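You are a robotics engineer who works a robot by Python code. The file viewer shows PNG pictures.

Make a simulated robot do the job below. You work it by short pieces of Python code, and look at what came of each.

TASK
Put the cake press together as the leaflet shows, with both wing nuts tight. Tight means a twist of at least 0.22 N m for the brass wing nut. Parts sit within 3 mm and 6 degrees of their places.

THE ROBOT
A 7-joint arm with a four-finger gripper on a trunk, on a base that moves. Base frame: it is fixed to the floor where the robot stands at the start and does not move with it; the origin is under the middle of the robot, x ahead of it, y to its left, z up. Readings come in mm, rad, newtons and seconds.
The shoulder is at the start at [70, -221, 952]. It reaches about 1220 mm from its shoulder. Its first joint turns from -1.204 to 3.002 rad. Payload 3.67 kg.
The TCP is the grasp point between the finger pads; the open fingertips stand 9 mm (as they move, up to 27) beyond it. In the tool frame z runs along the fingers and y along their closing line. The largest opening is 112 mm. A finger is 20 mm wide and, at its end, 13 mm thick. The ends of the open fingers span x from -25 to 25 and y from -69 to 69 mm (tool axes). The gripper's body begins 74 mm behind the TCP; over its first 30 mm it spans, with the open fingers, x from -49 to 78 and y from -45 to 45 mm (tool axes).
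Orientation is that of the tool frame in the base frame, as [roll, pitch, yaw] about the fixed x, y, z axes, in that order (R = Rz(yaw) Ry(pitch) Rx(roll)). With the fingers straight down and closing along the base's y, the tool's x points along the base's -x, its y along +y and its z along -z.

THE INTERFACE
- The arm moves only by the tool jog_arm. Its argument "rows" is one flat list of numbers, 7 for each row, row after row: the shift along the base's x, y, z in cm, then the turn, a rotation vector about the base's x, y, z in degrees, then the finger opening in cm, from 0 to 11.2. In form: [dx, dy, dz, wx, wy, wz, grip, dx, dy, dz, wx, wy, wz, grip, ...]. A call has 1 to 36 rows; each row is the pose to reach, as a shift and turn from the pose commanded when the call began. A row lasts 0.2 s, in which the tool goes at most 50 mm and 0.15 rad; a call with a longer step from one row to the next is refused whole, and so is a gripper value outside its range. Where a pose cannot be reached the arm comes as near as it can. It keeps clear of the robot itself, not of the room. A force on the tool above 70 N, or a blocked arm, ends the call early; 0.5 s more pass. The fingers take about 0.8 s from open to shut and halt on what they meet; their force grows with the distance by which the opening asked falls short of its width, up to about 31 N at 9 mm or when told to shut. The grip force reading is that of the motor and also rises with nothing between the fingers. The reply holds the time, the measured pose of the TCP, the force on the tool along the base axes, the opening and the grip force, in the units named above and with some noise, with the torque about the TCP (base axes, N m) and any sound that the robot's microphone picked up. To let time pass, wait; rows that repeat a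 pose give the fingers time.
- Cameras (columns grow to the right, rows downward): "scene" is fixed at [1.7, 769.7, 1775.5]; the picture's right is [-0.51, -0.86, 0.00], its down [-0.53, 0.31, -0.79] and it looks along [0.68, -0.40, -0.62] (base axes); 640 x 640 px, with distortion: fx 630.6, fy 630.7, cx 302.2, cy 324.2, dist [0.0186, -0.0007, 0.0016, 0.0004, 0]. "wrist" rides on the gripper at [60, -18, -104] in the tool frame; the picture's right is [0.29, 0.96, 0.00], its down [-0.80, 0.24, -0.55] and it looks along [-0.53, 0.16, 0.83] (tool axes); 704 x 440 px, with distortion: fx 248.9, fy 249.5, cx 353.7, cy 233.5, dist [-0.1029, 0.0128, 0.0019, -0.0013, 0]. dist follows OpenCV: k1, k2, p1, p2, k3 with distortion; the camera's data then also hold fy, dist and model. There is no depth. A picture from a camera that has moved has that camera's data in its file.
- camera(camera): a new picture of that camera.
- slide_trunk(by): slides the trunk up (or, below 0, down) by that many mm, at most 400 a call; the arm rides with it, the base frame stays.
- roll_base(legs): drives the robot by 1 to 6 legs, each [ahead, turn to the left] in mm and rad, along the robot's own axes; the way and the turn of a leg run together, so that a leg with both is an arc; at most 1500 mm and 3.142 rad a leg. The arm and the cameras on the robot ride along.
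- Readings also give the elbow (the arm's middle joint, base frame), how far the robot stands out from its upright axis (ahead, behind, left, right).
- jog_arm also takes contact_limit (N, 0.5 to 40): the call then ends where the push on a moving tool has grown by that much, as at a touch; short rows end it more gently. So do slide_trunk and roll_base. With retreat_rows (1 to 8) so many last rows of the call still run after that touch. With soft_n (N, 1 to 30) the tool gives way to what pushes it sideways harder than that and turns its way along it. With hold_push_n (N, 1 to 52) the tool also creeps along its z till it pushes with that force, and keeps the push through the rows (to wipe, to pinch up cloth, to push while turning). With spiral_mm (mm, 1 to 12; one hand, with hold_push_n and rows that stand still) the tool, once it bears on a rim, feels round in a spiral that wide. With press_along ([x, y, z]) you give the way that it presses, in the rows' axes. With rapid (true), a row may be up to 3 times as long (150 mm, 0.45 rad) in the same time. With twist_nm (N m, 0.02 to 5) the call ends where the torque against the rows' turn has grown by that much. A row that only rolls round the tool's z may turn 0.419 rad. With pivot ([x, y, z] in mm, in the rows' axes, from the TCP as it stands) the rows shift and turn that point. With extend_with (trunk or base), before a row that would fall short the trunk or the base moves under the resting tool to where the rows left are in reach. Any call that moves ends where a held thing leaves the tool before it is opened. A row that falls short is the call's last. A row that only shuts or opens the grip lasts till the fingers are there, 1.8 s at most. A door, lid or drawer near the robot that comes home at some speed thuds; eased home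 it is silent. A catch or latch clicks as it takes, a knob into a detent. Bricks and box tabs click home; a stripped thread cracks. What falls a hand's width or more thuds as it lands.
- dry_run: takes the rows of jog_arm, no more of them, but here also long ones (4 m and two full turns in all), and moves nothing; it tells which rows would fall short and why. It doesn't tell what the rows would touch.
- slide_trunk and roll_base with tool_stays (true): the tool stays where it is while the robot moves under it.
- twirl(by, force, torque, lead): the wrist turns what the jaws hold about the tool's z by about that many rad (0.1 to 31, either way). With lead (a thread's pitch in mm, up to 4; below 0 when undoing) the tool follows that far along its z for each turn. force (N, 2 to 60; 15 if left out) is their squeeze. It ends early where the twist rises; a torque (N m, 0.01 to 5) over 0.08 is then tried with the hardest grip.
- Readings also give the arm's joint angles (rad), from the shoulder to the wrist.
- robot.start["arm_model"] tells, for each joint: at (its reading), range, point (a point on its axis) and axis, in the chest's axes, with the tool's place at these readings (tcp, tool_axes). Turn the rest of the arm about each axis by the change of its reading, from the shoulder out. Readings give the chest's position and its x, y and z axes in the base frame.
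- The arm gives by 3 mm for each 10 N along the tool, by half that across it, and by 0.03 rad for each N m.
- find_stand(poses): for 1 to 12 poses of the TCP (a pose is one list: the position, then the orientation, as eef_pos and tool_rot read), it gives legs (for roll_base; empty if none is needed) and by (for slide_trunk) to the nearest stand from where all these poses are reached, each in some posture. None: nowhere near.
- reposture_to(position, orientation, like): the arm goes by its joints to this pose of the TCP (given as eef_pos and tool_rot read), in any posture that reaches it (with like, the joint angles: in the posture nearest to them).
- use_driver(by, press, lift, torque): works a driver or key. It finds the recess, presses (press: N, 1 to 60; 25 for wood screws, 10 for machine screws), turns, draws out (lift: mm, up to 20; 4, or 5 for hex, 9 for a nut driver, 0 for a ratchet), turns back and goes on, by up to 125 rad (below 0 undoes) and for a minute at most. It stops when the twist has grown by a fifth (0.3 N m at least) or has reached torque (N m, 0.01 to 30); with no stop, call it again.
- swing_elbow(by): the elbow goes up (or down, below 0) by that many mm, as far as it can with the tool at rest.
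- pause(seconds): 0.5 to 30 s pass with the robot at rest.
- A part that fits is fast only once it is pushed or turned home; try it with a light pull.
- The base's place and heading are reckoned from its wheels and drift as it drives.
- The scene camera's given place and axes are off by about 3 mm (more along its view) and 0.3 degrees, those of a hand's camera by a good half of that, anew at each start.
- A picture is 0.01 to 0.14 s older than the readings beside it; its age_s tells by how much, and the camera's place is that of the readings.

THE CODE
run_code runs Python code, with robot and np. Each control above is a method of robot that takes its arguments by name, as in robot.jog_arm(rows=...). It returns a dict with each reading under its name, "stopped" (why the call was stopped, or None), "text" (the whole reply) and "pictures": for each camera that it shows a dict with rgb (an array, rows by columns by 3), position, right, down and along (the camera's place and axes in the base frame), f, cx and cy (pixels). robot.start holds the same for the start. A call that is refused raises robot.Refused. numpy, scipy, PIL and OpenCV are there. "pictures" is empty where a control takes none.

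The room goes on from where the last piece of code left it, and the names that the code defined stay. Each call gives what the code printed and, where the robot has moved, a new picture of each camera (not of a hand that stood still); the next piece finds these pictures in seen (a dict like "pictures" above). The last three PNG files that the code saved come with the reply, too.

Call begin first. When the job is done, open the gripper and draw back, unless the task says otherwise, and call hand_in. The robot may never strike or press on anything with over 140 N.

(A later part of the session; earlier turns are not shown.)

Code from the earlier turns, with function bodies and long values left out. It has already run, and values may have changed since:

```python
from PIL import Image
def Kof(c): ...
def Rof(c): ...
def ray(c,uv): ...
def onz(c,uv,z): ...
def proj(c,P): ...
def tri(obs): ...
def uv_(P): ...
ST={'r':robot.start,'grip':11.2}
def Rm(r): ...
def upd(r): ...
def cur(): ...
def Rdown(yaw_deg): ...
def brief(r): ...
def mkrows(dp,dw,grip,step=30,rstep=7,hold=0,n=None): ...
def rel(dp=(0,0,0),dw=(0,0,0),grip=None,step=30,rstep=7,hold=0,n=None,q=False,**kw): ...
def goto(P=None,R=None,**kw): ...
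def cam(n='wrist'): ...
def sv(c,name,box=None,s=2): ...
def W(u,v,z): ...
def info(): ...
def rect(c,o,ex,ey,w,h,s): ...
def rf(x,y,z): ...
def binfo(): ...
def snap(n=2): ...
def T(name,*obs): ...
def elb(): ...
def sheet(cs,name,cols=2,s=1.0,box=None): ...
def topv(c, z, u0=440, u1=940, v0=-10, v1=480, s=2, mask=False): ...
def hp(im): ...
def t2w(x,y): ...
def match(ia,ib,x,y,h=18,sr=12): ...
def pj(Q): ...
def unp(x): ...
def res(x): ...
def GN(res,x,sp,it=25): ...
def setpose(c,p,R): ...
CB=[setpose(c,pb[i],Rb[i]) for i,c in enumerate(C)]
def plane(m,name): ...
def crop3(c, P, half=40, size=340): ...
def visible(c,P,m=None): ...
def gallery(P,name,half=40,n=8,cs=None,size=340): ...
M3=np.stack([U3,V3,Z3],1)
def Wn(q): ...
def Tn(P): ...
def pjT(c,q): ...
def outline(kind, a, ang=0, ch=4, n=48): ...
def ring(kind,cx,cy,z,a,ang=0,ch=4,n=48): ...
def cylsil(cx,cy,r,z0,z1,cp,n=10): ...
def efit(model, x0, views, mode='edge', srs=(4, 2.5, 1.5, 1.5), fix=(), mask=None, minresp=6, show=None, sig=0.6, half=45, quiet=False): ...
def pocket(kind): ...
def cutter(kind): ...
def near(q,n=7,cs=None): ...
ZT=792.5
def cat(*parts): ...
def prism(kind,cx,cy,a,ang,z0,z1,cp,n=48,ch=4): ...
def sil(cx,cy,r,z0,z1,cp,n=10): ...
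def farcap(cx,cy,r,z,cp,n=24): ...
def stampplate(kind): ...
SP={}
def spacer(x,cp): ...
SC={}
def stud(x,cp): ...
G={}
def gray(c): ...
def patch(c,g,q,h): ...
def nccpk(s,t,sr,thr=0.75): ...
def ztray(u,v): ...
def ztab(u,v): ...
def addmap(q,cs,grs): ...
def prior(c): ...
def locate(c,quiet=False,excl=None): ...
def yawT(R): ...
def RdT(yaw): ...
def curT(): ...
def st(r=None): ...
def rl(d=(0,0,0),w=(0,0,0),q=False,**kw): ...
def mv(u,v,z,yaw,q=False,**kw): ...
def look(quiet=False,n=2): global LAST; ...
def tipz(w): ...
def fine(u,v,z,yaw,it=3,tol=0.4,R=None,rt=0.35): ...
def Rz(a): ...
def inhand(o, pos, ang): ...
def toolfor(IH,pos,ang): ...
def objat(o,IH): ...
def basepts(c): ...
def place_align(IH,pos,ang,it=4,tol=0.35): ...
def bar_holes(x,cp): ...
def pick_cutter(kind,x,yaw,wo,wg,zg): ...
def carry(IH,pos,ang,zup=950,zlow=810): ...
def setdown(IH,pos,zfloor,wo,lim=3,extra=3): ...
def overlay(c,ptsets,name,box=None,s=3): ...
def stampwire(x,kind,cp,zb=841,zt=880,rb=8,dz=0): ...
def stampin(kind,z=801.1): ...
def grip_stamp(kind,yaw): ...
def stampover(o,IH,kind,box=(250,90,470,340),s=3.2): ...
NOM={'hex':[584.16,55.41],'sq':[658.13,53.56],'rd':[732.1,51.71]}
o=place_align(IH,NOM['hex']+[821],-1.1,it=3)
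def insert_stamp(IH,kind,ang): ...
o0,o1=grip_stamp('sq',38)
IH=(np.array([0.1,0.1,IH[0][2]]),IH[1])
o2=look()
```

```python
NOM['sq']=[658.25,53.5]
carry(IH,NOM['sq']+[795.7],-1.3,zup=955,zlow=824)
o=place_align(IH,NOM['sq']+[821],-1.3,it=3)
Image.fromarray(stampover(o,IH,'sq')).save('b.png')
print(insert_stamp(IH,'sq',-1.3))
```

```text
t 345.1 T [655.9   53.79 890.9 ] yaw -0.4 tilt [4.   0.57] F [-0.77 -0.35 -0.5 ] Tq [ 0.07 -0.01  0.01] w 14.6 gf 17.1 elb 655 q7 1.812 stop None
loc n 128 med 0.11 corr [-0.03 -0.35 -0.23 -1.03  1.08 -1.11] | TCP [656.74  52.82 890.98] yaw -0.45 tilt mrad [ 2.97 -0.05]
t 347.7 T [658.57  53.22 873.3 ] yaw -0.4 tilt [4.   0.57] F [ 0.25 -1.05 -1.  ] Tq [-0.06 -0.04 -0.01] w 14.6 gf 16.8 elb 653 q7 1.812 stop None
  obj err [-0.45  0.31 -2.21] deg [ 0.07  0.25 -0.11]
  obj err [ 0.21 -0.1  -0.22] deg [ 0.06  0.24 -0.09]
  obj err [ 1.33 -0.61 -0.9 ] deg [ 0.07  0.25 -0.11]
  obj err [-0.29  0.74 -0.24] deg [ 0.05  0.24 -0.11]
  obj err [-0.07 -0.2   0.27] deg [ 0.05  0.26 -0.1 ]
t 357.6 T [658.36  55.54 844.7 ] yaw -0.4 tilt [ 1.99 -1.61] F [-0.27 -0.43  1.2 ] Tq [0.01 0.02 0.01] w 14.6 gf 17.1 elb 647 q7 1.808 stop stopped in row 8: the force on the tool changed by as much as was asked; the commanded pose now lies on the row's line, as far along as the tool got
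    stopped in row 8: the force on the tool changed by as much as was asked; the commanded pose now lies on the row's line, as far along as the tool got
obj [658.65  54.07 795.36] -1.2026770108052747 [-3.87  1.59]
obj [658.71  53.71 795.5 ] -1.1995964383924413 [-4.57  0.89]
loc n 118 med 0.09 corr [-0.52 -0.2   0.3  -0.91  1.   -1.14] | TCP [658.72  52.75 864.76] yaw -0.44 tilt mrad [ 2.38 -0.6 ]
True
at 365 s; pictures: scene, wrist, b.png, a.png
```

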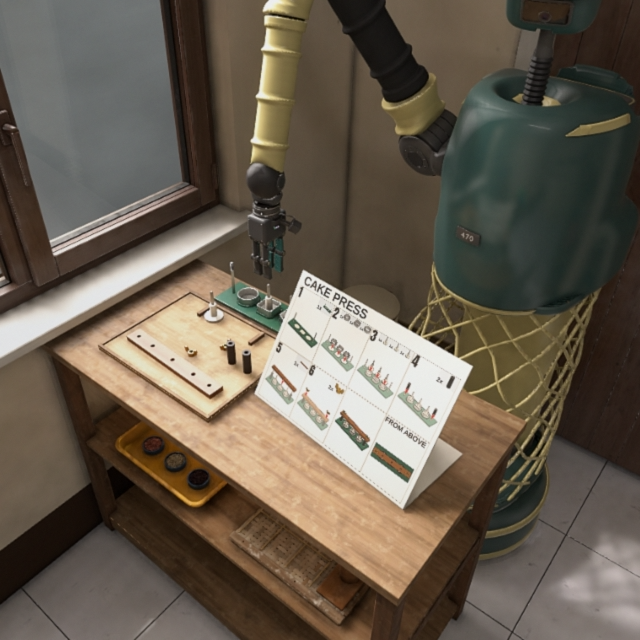

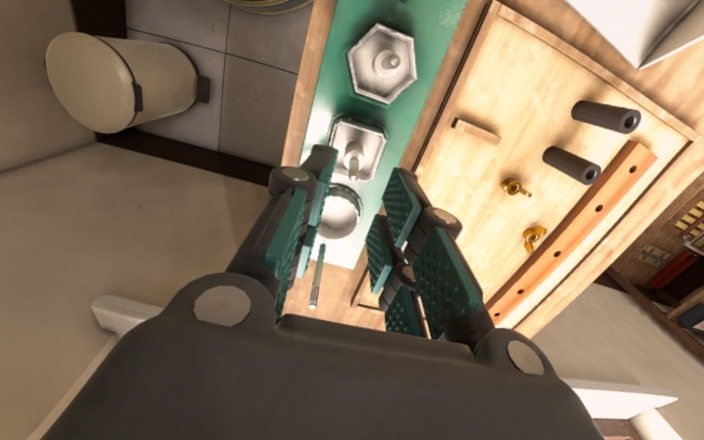

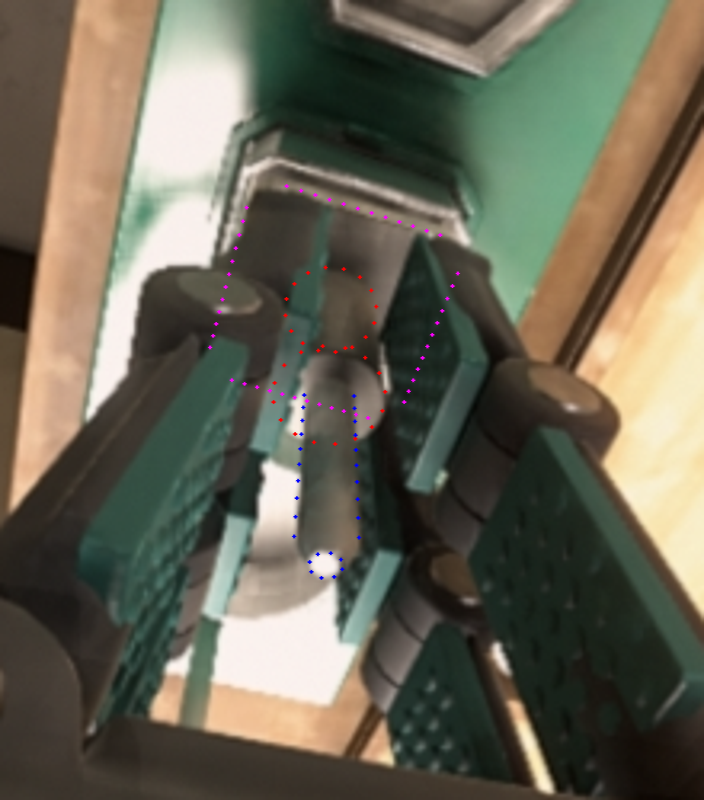

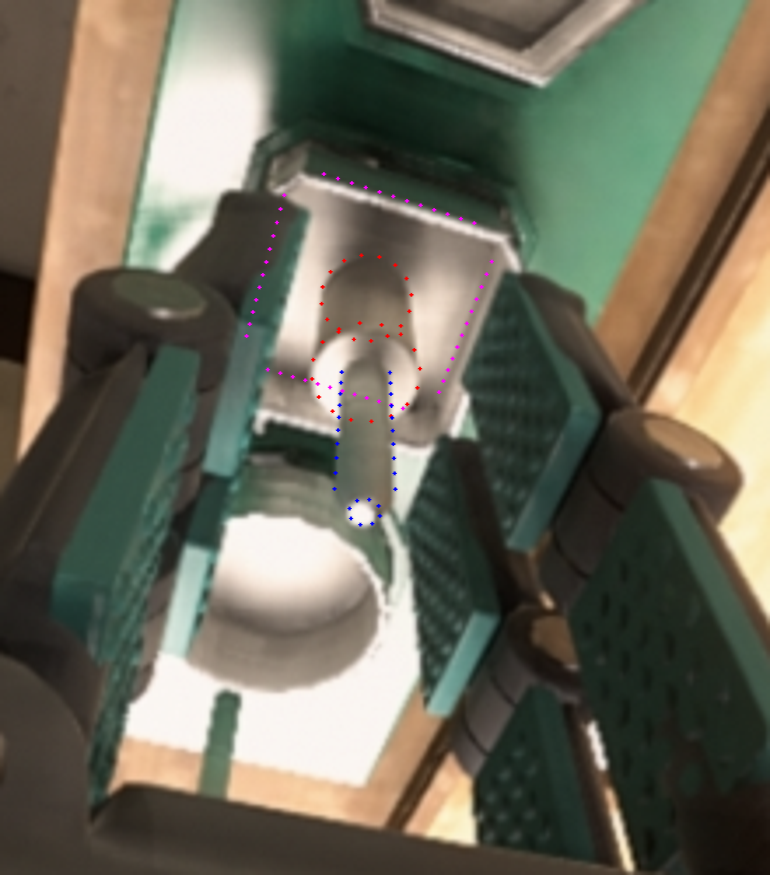

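```python
o0,o1=grip_stamp('rd',15)
IH=inhand(o1,[o1['T'][0],o1['T'][1],ZT],0);IH=(np.array([0.05,0.1,IH[0][2]]),IH[1]);print(IH[0],objat(o1,IH),SP['rd'])
rl((0,0,15),step=2);o2=look()
sheet([overlay(o0,stampwire(SP['rd'],'rd',Tn(o0['position']),835.5,876,9),None,(270,110,450,340),2.6)]+[stampover(o_,IH,'rd',(270,110,450,340),2.6) for o_ in (o1,o2)],'a.png',3)
```

```text
err [ 2.05  0.25 -3.66] deg [0.02 0.19 0.04]
  err [ 0.24 -0.48 -0.25] deg [0.03 0.17 0.05]
  err [-0.68  0.42 -2.11] deg [0.05 0.17 0.05]
  err [-0.37  0.99 -0.73] deg [0.04 0.17 0.05]
  err [-0.29  0.12 -0.27] deg [0.05 0.14 0.04]
loc n 166 med 0.10 corr [ 0.68 -0.01 -0.54  0.14  0.49 -0.21] | TCP [752.82 161.22 841.42] yaw 14.96 tilt mrad [ 2.66 -0.92]
t 378.8 T [753.43 162.08 841.3 ] yaw 15.0 tilt [ 0.41 -1.54] F [-0.05  0.19  0.36] Tq [ 0.01 -0.01  0.  ] w 14.5 gf 17.4 elb 762 q7 1.487 stop None
loc n 177 med 0.10 corr [ 0.8  -0.29  0.05 -0.5   1.   -0.09] | TCP [753.5  160.9  841.22] yaw 14.95 tilt mrad [ 0.79 -0.78]
[ 0.05  0.1  48.72] (array([753.46, 160.94, 792.5 ]), np.float64(-1.5217002252861544e-15), array([ 0., -0.])) [753.53 160.32  24.46   0.   800.83 801.74]
t 381.2 T [751.98 162.5  855.6 ] yaw 15.0 tilt [ 2.34 -1.02] F [-0.02  0.22 -0.6 ] Tq [-0.01  0.   -0.01] w 14.5 gf 16.9 elb 762 q7 1.477 stop None
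loc n 173 med 0.11 corr [ 0.3  -0.45 -0.42 -1.    1.11  0.02] | TCP [752.12 161.68 855.35] yaw 14.96 tilt mrad [ 0.76 -0.58]
at 382 s; pictures: scene, wrist, a.png
```

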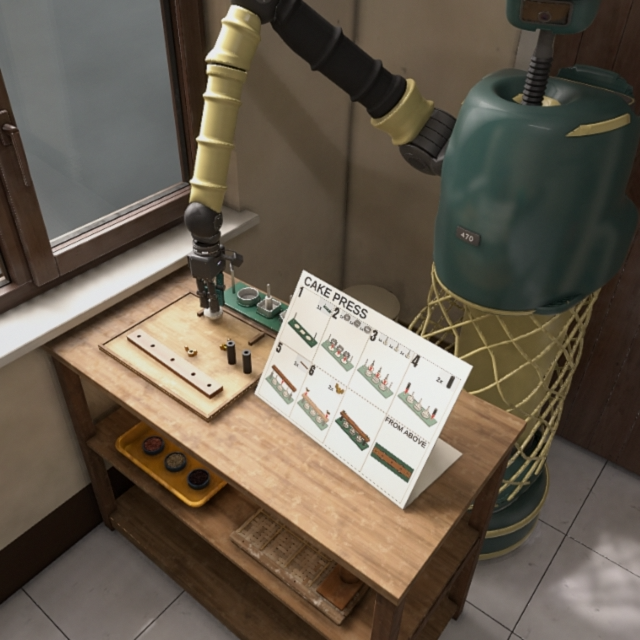

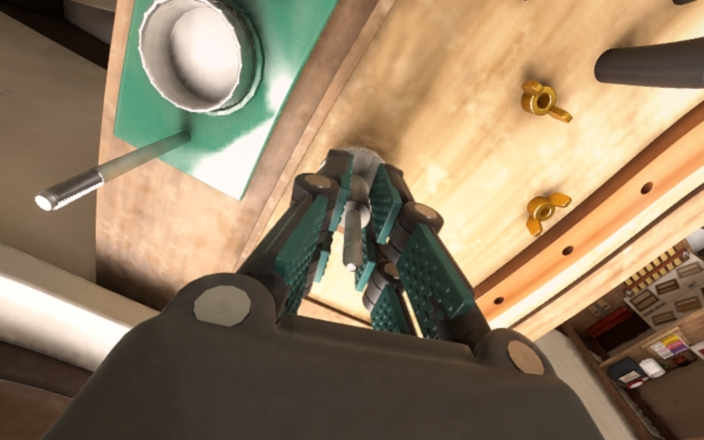

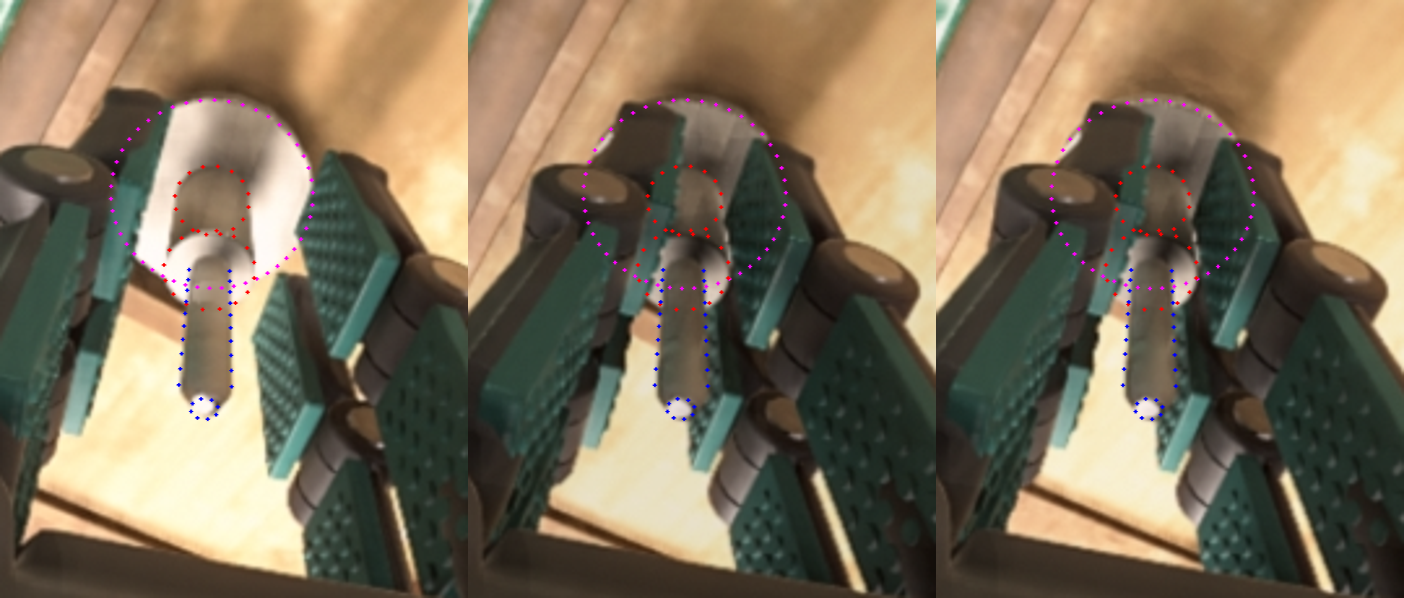

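```python
NOM['rd']=[732.2,51.7]
carry(IH,NOM['rd']+[795.7],-10,zup=955,zlow=824)
o=place_align(IH,NOM['rd']+[821],-10,it=3)
ok=insert_stamp(IH,'rd',-10);print(ok)
if ok:
    V2=[look(True)]
    mv(690,85,940,70,step=20,grip=112,q=True);V2.append(look());sv(V2[-1],'b.png')
    mv(660,150,940,60,step=20,q=True);V2.append(look())
```

```text
t 387.6 T [730.06  53.65 886.6 ] yaw 4.9 tilt [0.86 1.67] F [-0.17 -0.47 -0.9 ] Tq [ 0.02 -0.01 -0.04] w 14.5 gf 17.3 elb 722 q7 1.623 stop None
loc n 158 med 0.11 corr [ 0.26 -0.11  0.33 -0.18 -0.88 -0.1 ] | TCP [729.68  52.76 886.75] yaw 4.97 tilt mrad [1.86 1.95]
t 390.1 T [733.68  51.35 873.1 ] yaw 4.9 tilt [0.86 1.67] F [ 0.26  0.12 -0.5 ] Tq [ 0.03 -0.04  0.  ] w 14.5 gf 17.4 elb 728 q7 1.66 stop None
  obj err [-0.42 -0.23 -3.2 ] deg [-0.15  0.05 -0.01]
  obj err [-0.23  1.39 -0.21] deg [-0.13  0.06  0.01]
  obj err [-0.31 -0.84  0.29] deg [-0.12  0.03 -0.01]
  obj err [ 0.07 -0.28 -0.24] deg [-0.14  0.06 -0.01]
  obj err [ 0.26  0.04 -1.12] deg [-0.16  0.04  0.  ]
t 400.4 T [733.03  51.59 843.1 ] yaw 4.9 tilt [ 1.05 -0.5 ] F [ 0.11 -0.57  0.5 ] Tq [-0.08  0.01 -0.01] w 14.5 gf 17.3 elb 723 q7 1.669 stop stopped in row 9: the force on the tool changed by as much as was asked; the commanded pose now lies on the row's line, as far along as the tool got
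    stopped in row 9: the force on the tool changed by as much as was asked; the commanded pose now lies on the row's line, as far along as the tool got
obj [732.57  52.04 795.18] -9.983094863679057 [-0.35 -1.31]
loc n 161 med 0.11 corr [-0.24 -0.8   0.1  -0.84 -0.19 -0.95] | TCP [732.22  52.26 863.64] yaw 4.96 tilt mrad [0.77 0.43]
True
loc n 208 med 0.10 corr [-0.13  0.08 -0.18 -0.57  1.07  0.51] | TCP [692.96  84.99 939.34] yaw 70.14 tilt mrad [-3.41  0.86]
loc n 189 med 0.11 corr [-0.06 -0.07 -0.03 -0.48  0.7   0.82] | TCP [659.34 149.6  938.88] yaw 60.33 tilt mrad [-6.23 -0.08]
at 412 s; pictures: scene, wrist, a.png, b.png
```

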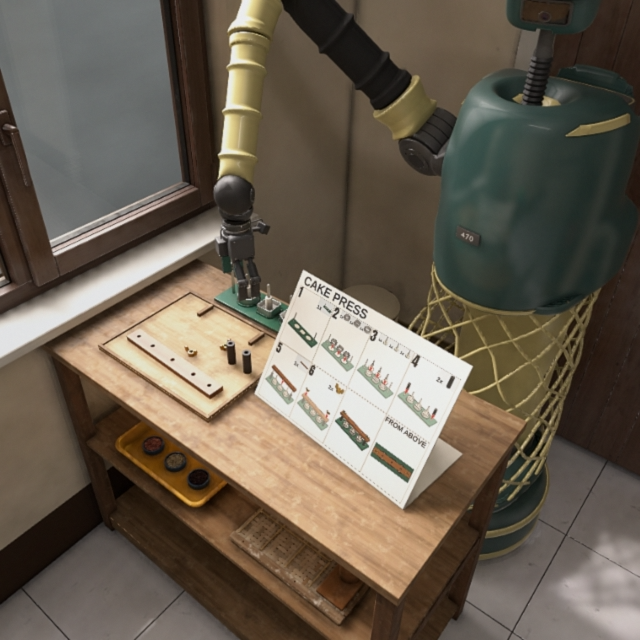

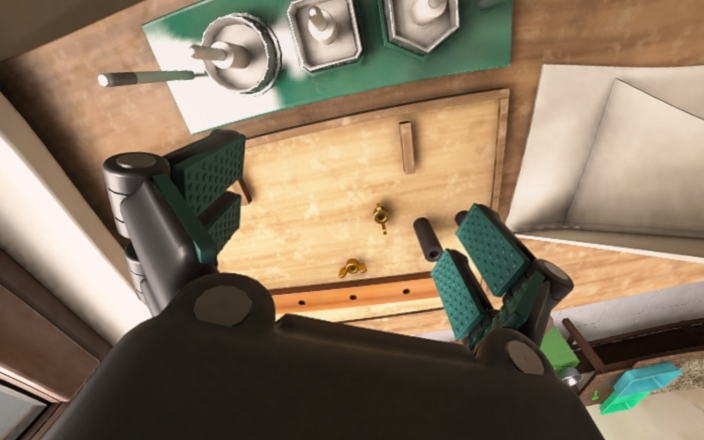

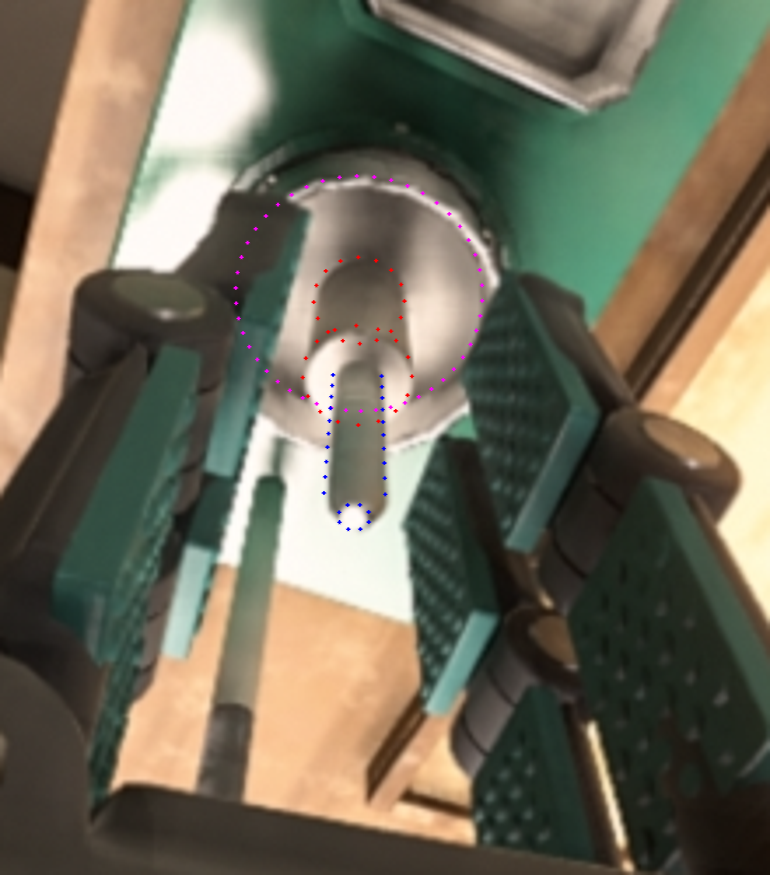

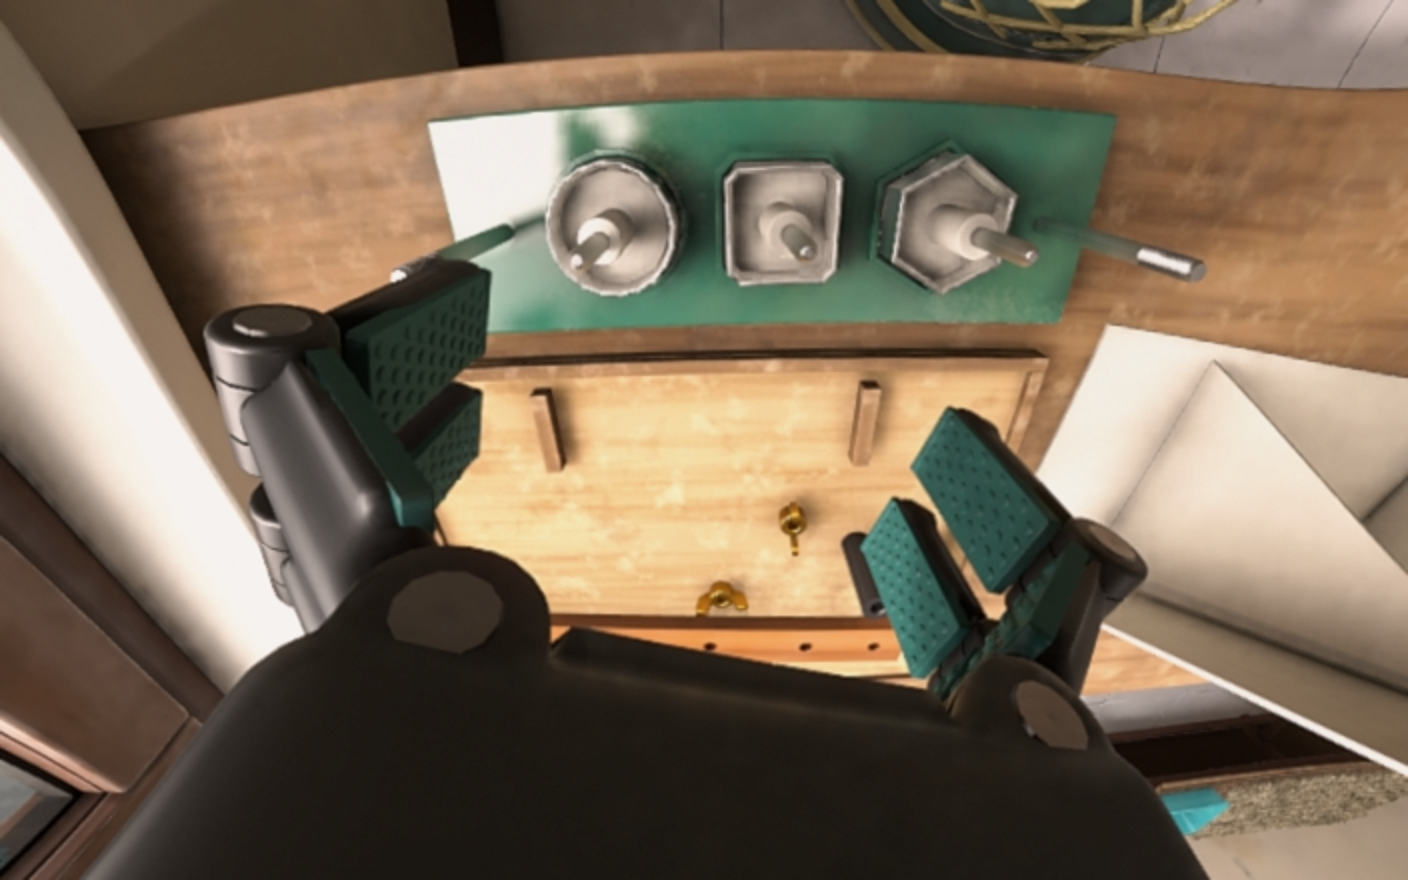

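```python
def spwire(x,cp,z0):
    return [(ring('rd',x[0],x[1],z0+58,10,n=24)[0],(255,0,255)),(ring('rd',x[0],x[1],z0+58,4.6,n=12)[0],(255,0,0)),(ring('rd',x[0],x[1],z0,10,n=24)[0],(0,0,255))]
def grip_spacer(x,yaw):
    p,R=curT();mv(x[0],x[1],max(p[2],930),yaw,step=25,q=True,grip=33)
    mv(x[0],x[1],885,yaw,step=8,q=True)
    o=fine(x[0],x[1],880,yaw,it=2,tol=0.6,rt=0.3)
    r=rl((0,0,847-o['T'][2]),step=2.5,contact_limit=3,q=True)
    if r['stopped']: return
    o0=fine(x[0],x[1],847,yaw,it=1,tol=0.6,rt=0.5)
    rl(grip=22,n=1,q=True);rl(grip=11,n=1,hold=1)
    o1=look()
    IH=inhand(o1,[o1['T'][0],o1['T'][1],ZT],0);IH=(np.array([0.05,0.1,IH[0][2]]),o1['RT'].T@Rz(0))
    IH=(IH[0],Rdown(yawT(o1['RT'])).T)
    rl((0,0,15),step=2);o2=look()
    ims=[overlay(o0,spwire(x,None,ZT),None,(290,120,430,280),3.3)]
    for o_ in (o1,o2):
        pp,aa,tt=objat(o_,IH);ims.append(overlay(o_,spwire(pp,None,pp[2]),None,(290,120,430,280),3.3))
    sheet(ims,'a.png',3)
    return IH
IH=grip_spacer(SC['a'],12);print(IH)
```

```text
err [-0.47  0.47 -4.7 ] deg [ 0.05 -0.17 -0.22]
  err [-1.14 -0.2  -0.21] deg [ 0.04 -0.17 -0.22]
  err [-0.06  0.26  0.25] deg [ 0.02 -0.14 -0.23]
  err [ 0.15  0.26 -0.37] deg [ 0.03 -0.14 -0.22]
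t 423.5 T [600.96 258.35 848.3 ] yaw 12.3 tilt [1.62 1.98] F [0.06 0.1  0.18] Tq [-0.   -0.03  0.03] w 16.9 gf 17.7 elb 645 q7 1.672 stop None
loc n 139 med 0.09 corr [-0.38 -0.94  0.12 -0.31  0.07 -1.04] | TCP [600.23 257.32 847.67] yaw 12.21 tilt mrad [0.18 2.07]
t 425.9 T [598.71 258.33 861.3 ] yaw 12.3 tilt [1.62 1.98] F [-0.21 -0.56 -0.6 ] Tq [-0.02  0.03 -0.04] w 16.9 gf 17.1 elb 651 q7 1.682 stop None
loc n 138 med 0.08 corr [ 0.26 -0.72  0.4  -0.92 -0.1  -0.12] | TCP [599.49 257.5  862.02] yaw 12.21 tilt mrad [-0.41  1.69]
(array([ 0.05,  0.1 , 55.17]), array([[-0.98, -0.21,  0.  ],
       [-0.21,  0.98,  0.  ],
       [ 0.  ,  0.  , -1.  ]]))
at 426 s; pictures: scene, wrist, a.png
```

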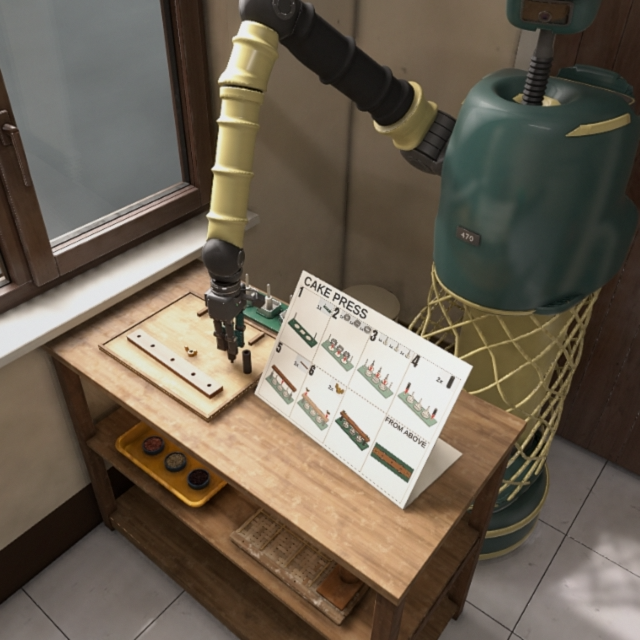

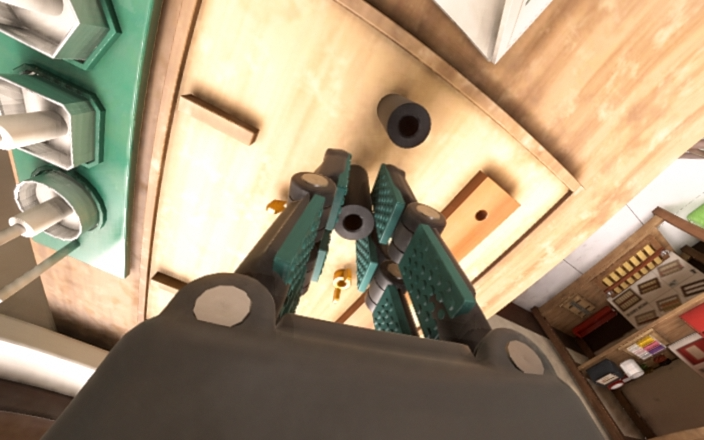

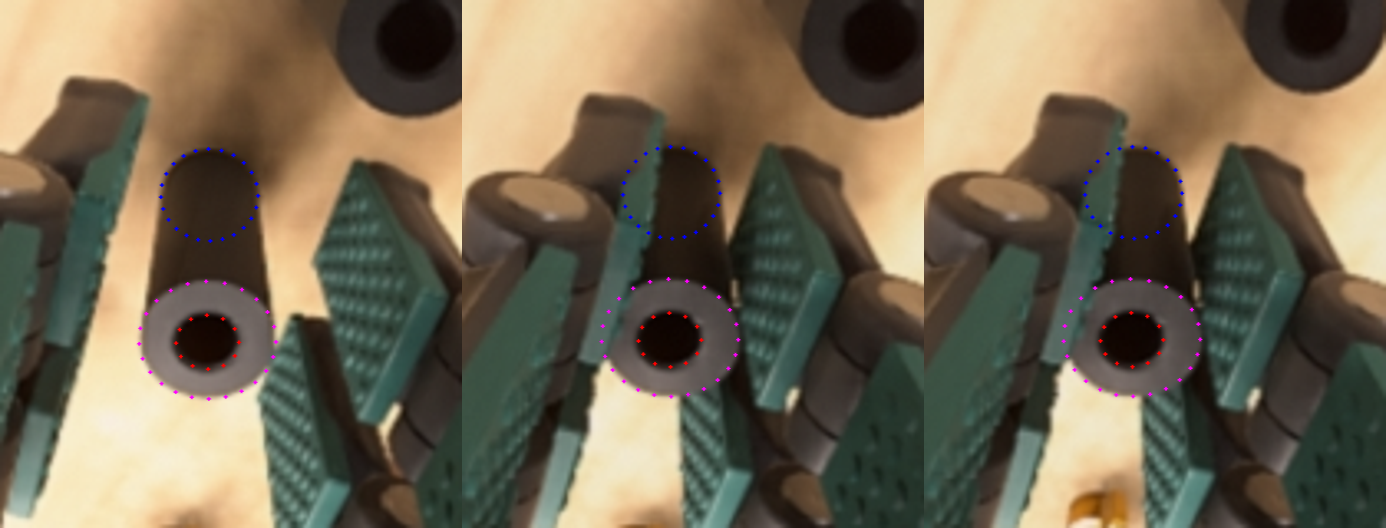

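```python
SB=[785.95,50.37];SA=[530.3,56.76]
def to_stud(IH,S,ang):
    p,R=curT();rl((0,0,985-p[2]),step=15,q=True)
    p_,R_=toolfor(IH,S+[912],ang)
    mv(p_[0],p_[1],985,yawT(R_),step=20,q=True)
    mv(p_[0],p_[1],p_[2],yawT(R_),step=5,q=True)
    o=place_align(IH,S+[905],ang,it=1)
    o1=o
    o=place_align(IH,S+[895],ang,it=3,tol=0.3)
    ims=[]
    for o_ in (o1,o):
        pp,aa,tt=objat(o_,IH);cp=Tn(o_['position'])
        ims.append(overlay(o_,[(ring('rd',S[0],S[1],892,3,n=12)[0],(255,0,0)),(cylsil(S[0],S[1],4,797,888,cp,14)[0],(255,0,0)),(ring('rd',pp[0],pp[1],pp[2],10,n=24)[0],(0,0,255))],None,(310,110,410,250),6))
    sheet(ims,'a.png',2)
    return o
o=to_stud(IH,SB,0)
```

```text
obj err [-0.85  0.2  -6.43] deg [-0.12 -0.    0.02]
  obj err [ 0.81 -0.09 -0.68] deg [-0.14  0.    0.02]
  obj err [  0.85  -0.   -10.73] deg [-0.13 -0.    0.03]
  obj err [-0.07  0.69 -1.45] deg [-0.12 -0.    0.02]
  obj err [-0.04 -0.21  0.06] deg [-0.12 -0.01  0.02]
at 439 s; pictures: scene, wrist, a.png
```

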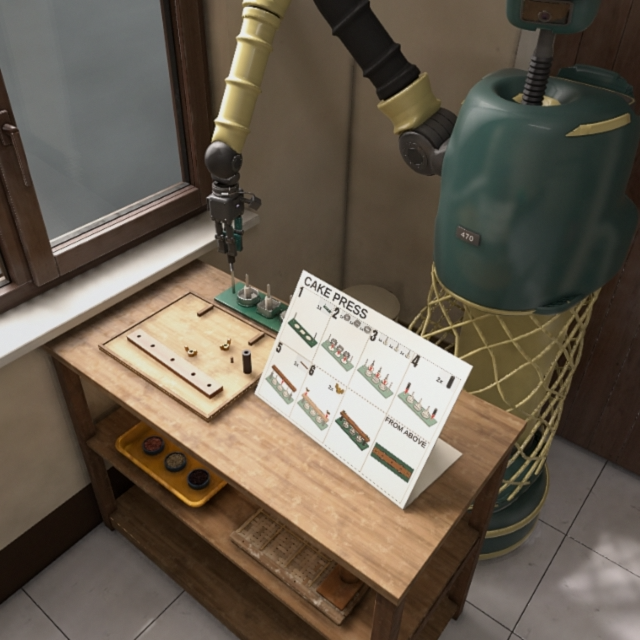

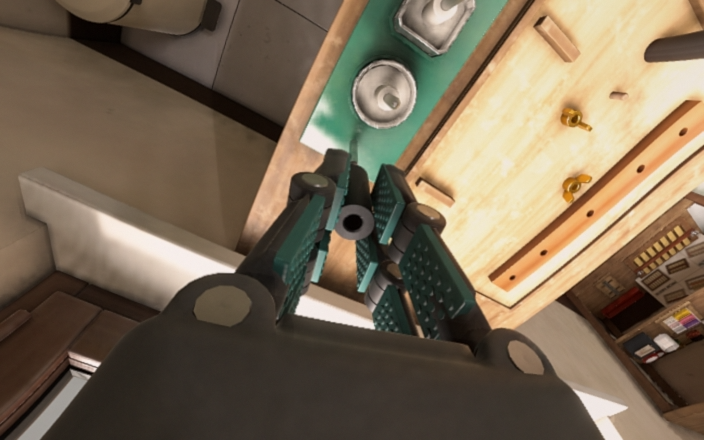

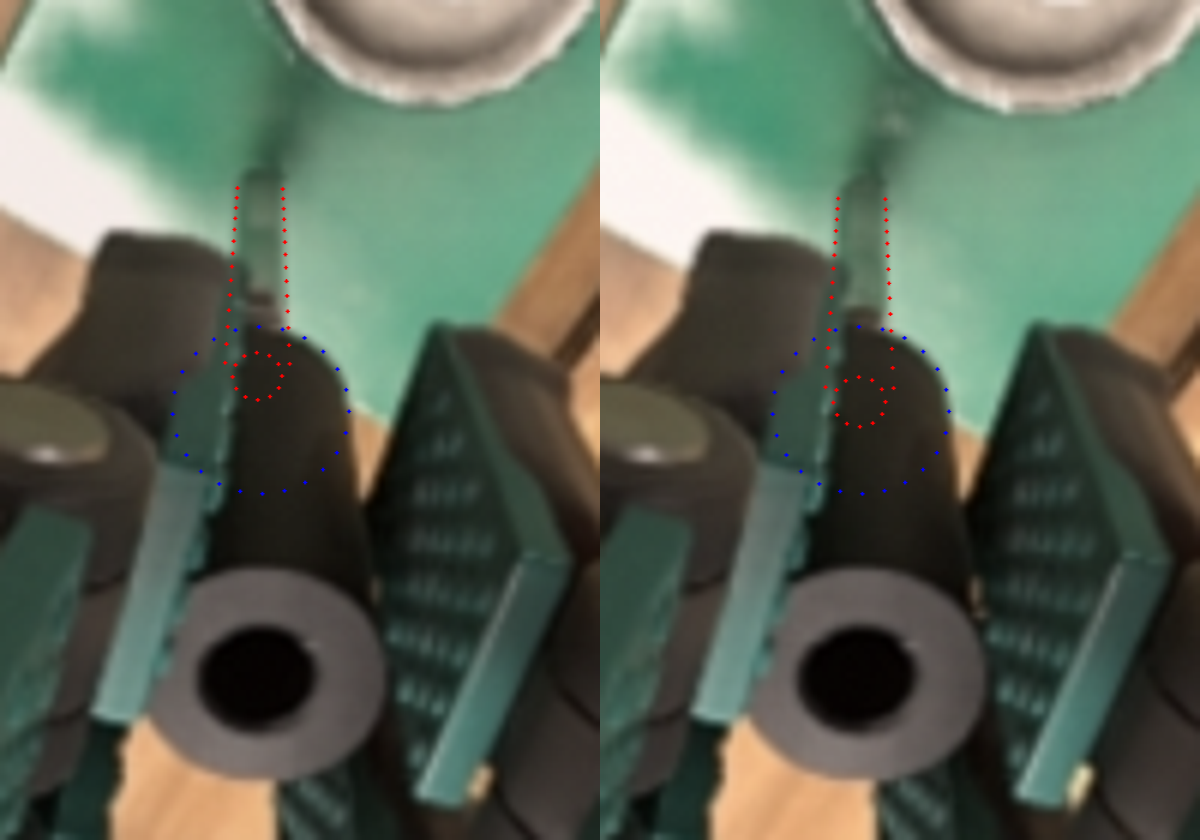

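```python
def slide_down(IH,S,zs,lim=3.5,step=1.2):
    for z in zs:
        pp,aa,tt=objat(LAST,IH)
        r=rl((0.6*(S[0]-pp[0]),0.6*(S[1]-pp[1]),z-pp[2]),step=step,contact_limit=lim,q=True)
        o=look(True);pp,aa,tt=objat(o,IH);print(' obj',pp,'%.2f'%aa,tt,'F',np.array(ST['r']['mean force'])@M3)
        if r['stopped']: return False
    return True
ok=slide_down(IH,SB,[885,870,850,830,812,800])
print(ok)
```

```text
obj [786.3   51.1  885.65] -0.04 [-0.16 -1.99] F [-0.35 -0.33 -0.08]
 obj [786.28  51.1  869.49] -0.04 [-0.01 -1.58] F [ 0.16  0.   -0.39]
 obj [786.15  50.08 849.65] -0.04 [ 0.07 -2.04] F [-0.35 -0.09 -0.39]
 obj [785.63  50.1  831.24] -0.04 [-0.74 -2.16] F [ 1.06 -0.18 -0.04]
 obj [785.7   50.38 811.07] -0.04 [ 0.01 -2.14] F [ 0.3   0.23 -0.49]
t 459.0 T [785.04  50.37 865.2 ] yaw 12.3 tilt [1.62 1.98] F [1.13 0.75 0.4 ] Tq [ 0.    0.01 -0.01] w 16.9 gf 17.4 elb 778 q7 1.48 stop stopped in row 3: the force on the tool changed by as much as was asked; the commanded pose now lies on the row's line, as far along as the tool got
    stopped in row 3: the force on the tool changed by as much as was asked; the commanded pose now lies on the row's line, as far along as the tool got
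 obj [785.68  50.18 810.03] -0.04 [ 0.41 -1.98] F [0.94 0.17 0.14]
False
at 460 s; pictures: scene, wrist
```

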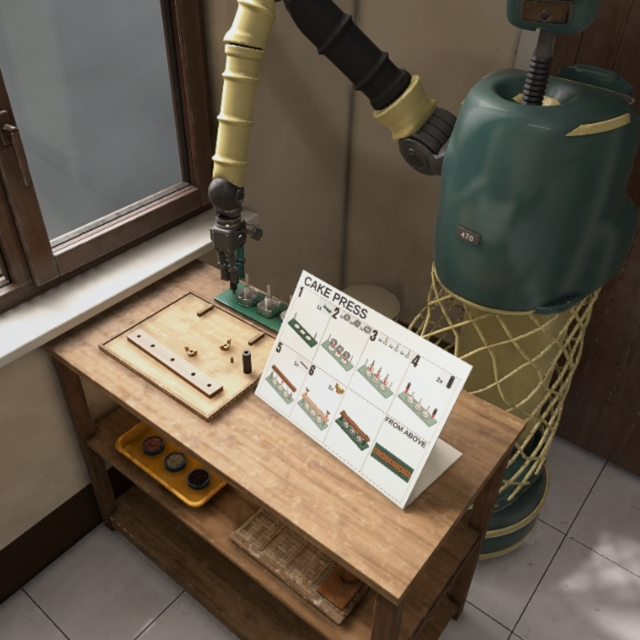

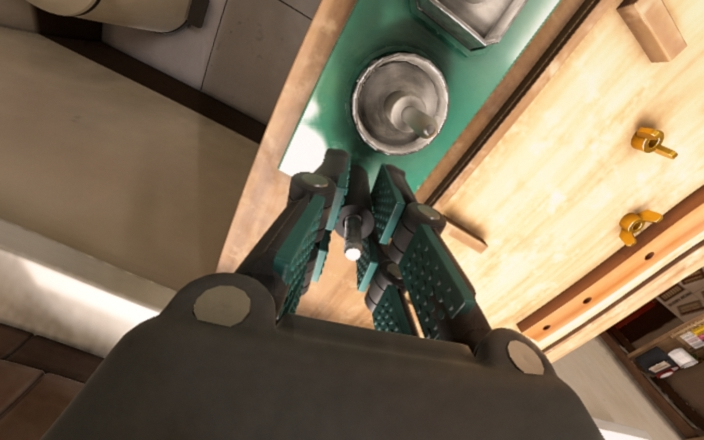

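```python
sv(LAST,'a.png',(290,130,430,290),5)
rl((0.45,0.2,1.0),n=2,q=True)
o=look(True);print(objat(o,IH),np.array(ST['r']['mean force'])@M3)
ok=slide_down(IH,[786.1,50.45],[800],step=1.0);print(ok)
```

```text
(array([786.14,  50.25, 810.55]), np.float64(-0.03165561352039114), array([ 0.12, -1.92])) [ 0.07  0.48 -0.18]
t 463.6 T [785.9   50.69 856.5 ] yaw 12.3 tilt [1.62 1.98] F [ 3.72 -1.48  1.2 ] Tq [ 0.    0.01 -0.04] w 16.9 gf 17.0 elb 779 q7 1.485 stop stopped in row 11: the force on the tool changed by as much as was asked; the commanded pose now lies on the row's line, as far along as the tool got
    stopped in row 11: the force on the tool changed by as much as was asked; the commanded pose now lies on the row's line, as far along as the tool got
 obj [785.57  50.41 801.25] -0.06 [-0.5  -2.09] F [ 2.69 -0.57  0.51]
False
at 464 s; pictures: scene, wrist, a.png
```

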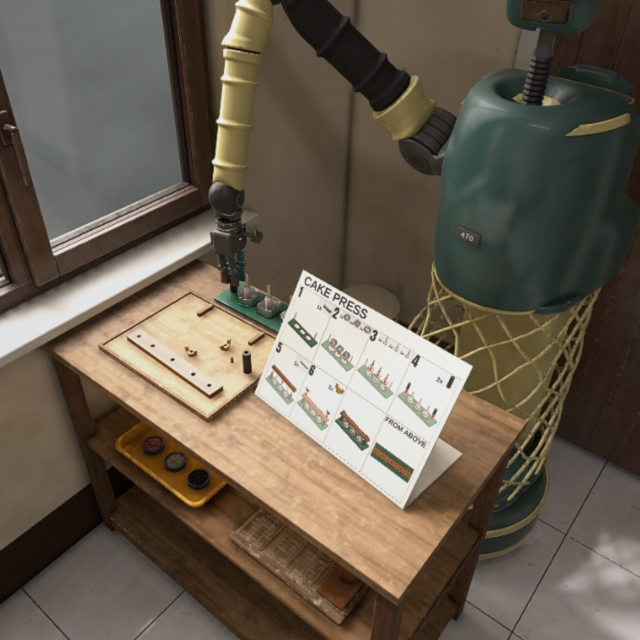

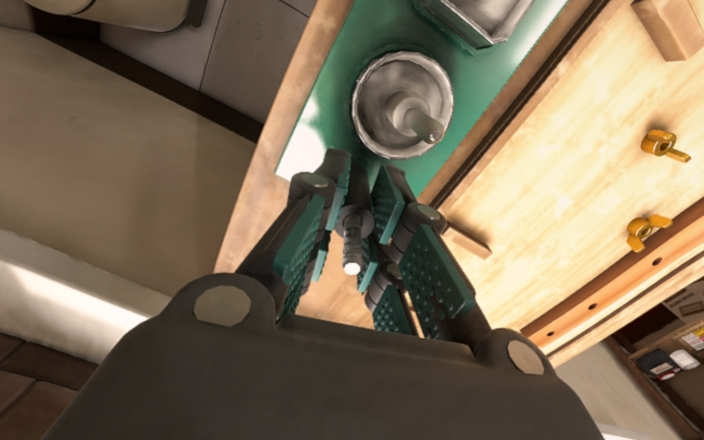

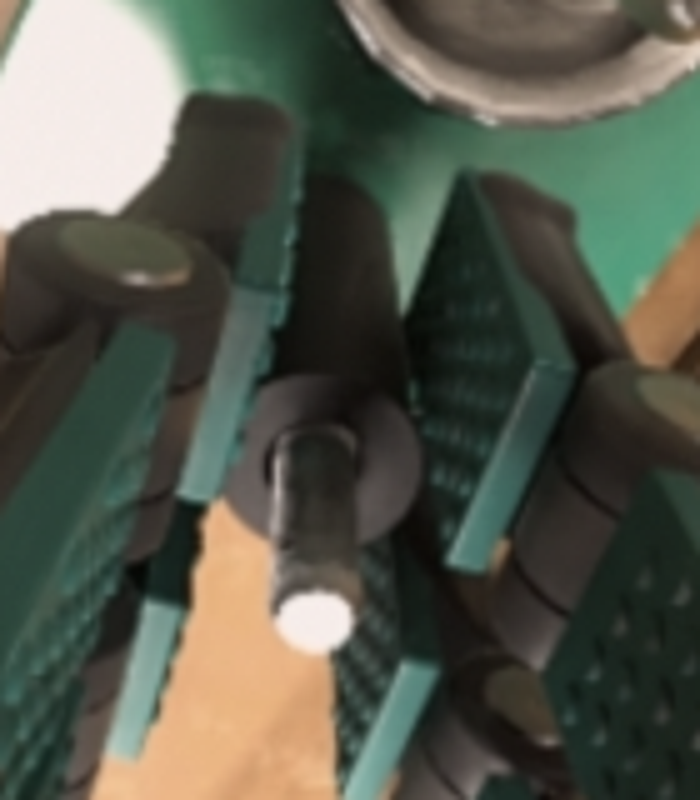

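```python
def ease():
    F=np.array(ST['r']['mean force'])@M3
    if np.hypot(F[0],F[1])>0.8:
        d=F[:2]/np.hypot(F[0],F[1])*(0.3+0.12*np.hypot(F[0],F[1]));rl((d[0],d[1],0),n=2,q=True);look(True)
def seat(IH,S,zf,tries=5,lim=4.5):
    for i in range(tries):
        ease();pp,aa,tt=objat(LAST,IH)
        r=rl((0,0,zf-3-pp[2]),step=0.9,contact_limit=lim,q=True)
        o=look(True);pp,aa,tt=objat(o,IH);print(' obj',pp,'%.2f'%aa,tt,'F',np.array(ST['r']['mean force'])@M3)
        if pp[2]<zf+0.9: return True
    return False
ok=seat(IH,SB,795,tries=3);print(ok)
if ok:
    ease();rl(grip=30,n=1,hold=1,q=True);rl((0,0,30),step=3,q=True);o=look()
    overlay(o,spwire(SB,None,795),'a.png',(290,120,430,280),5)
    rl((0,0,70),step=8,q=True)
```

```text
t 468.0 T [787.62  51.02 850.9 ] yaw 12.3 tilt [-0.34  1.56] F [-2.22 -0.24  1.  ] Tq [0.   0.04 0.  ] w 16.9 gf 17.5 elb 781 q7 1.482 stop stopped in row 11: the force on the tool changed by as much as was asked; the commanded pose now lies on the row's line, as far along as the tool got
    stopped in row 11: the force on the tool changed by as much as was asked; the commanded pose now lies on the row's line, as far along as the tool got
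 obj [786.75  50.54 794.99] -0.04 [ 1.18 -1.75] F [-1.81 -0.52  1.43]
True
loc n 141 med 0.12 corr [-0.54 -0.05 -0.17  0.17  0.76 -1.69] | TCP [786.51  49.42 879.72] yaw 12.19 tilt mrad [-0.29  2.36]
at 475 s; pictures: scene, wrist, a.png
```

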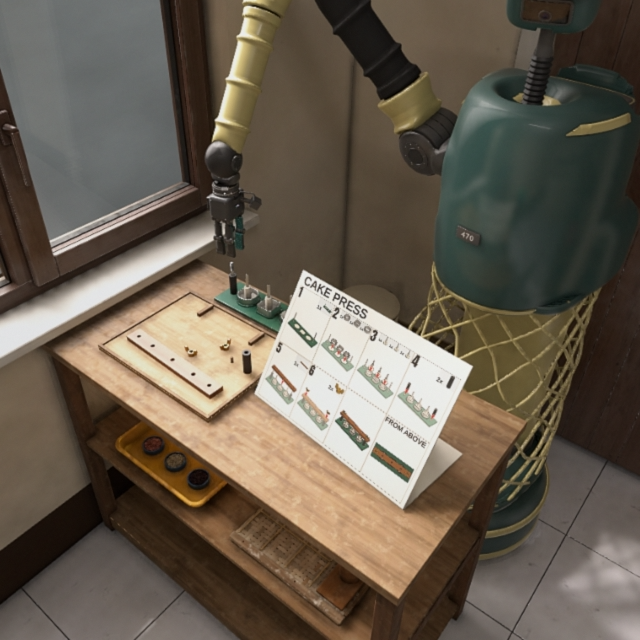

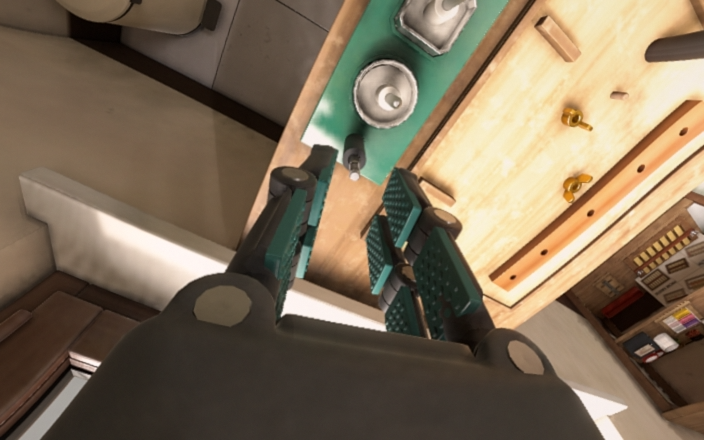

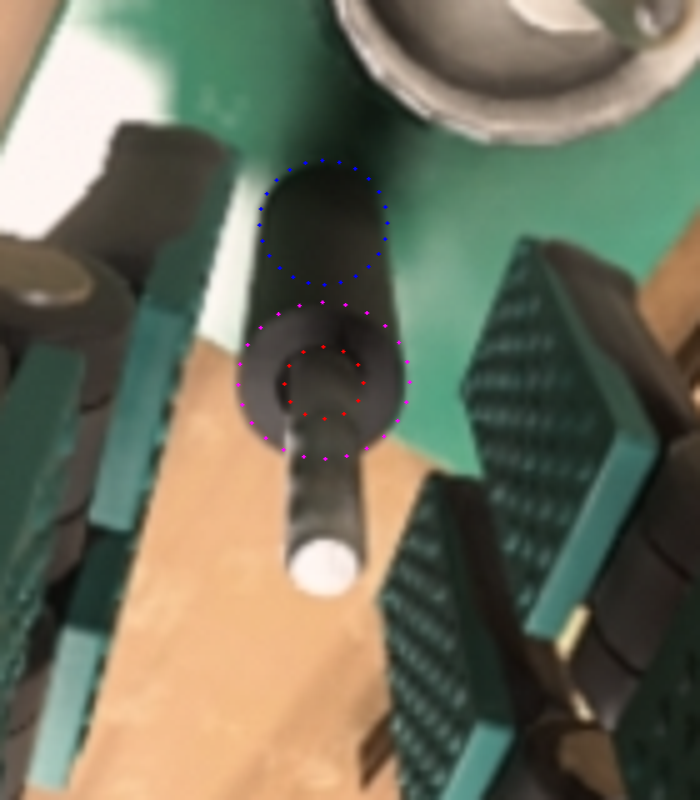

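```python
t=np.linspace(0,1,30)[:,None];E=np.array([490,297,783])*(1-t)+np.array([470,152,1047])*t
sheet([overlay(c_,[(E,(255,0,0))],None,(352,0,704,440),1.3) for c_ in (CB[0],CB[1],CB[13],V2[2],CB[11],G[90] if False else locate(G[90],True))],'a.png',3)
```

```text
at 475 s; pictures: a.png
```

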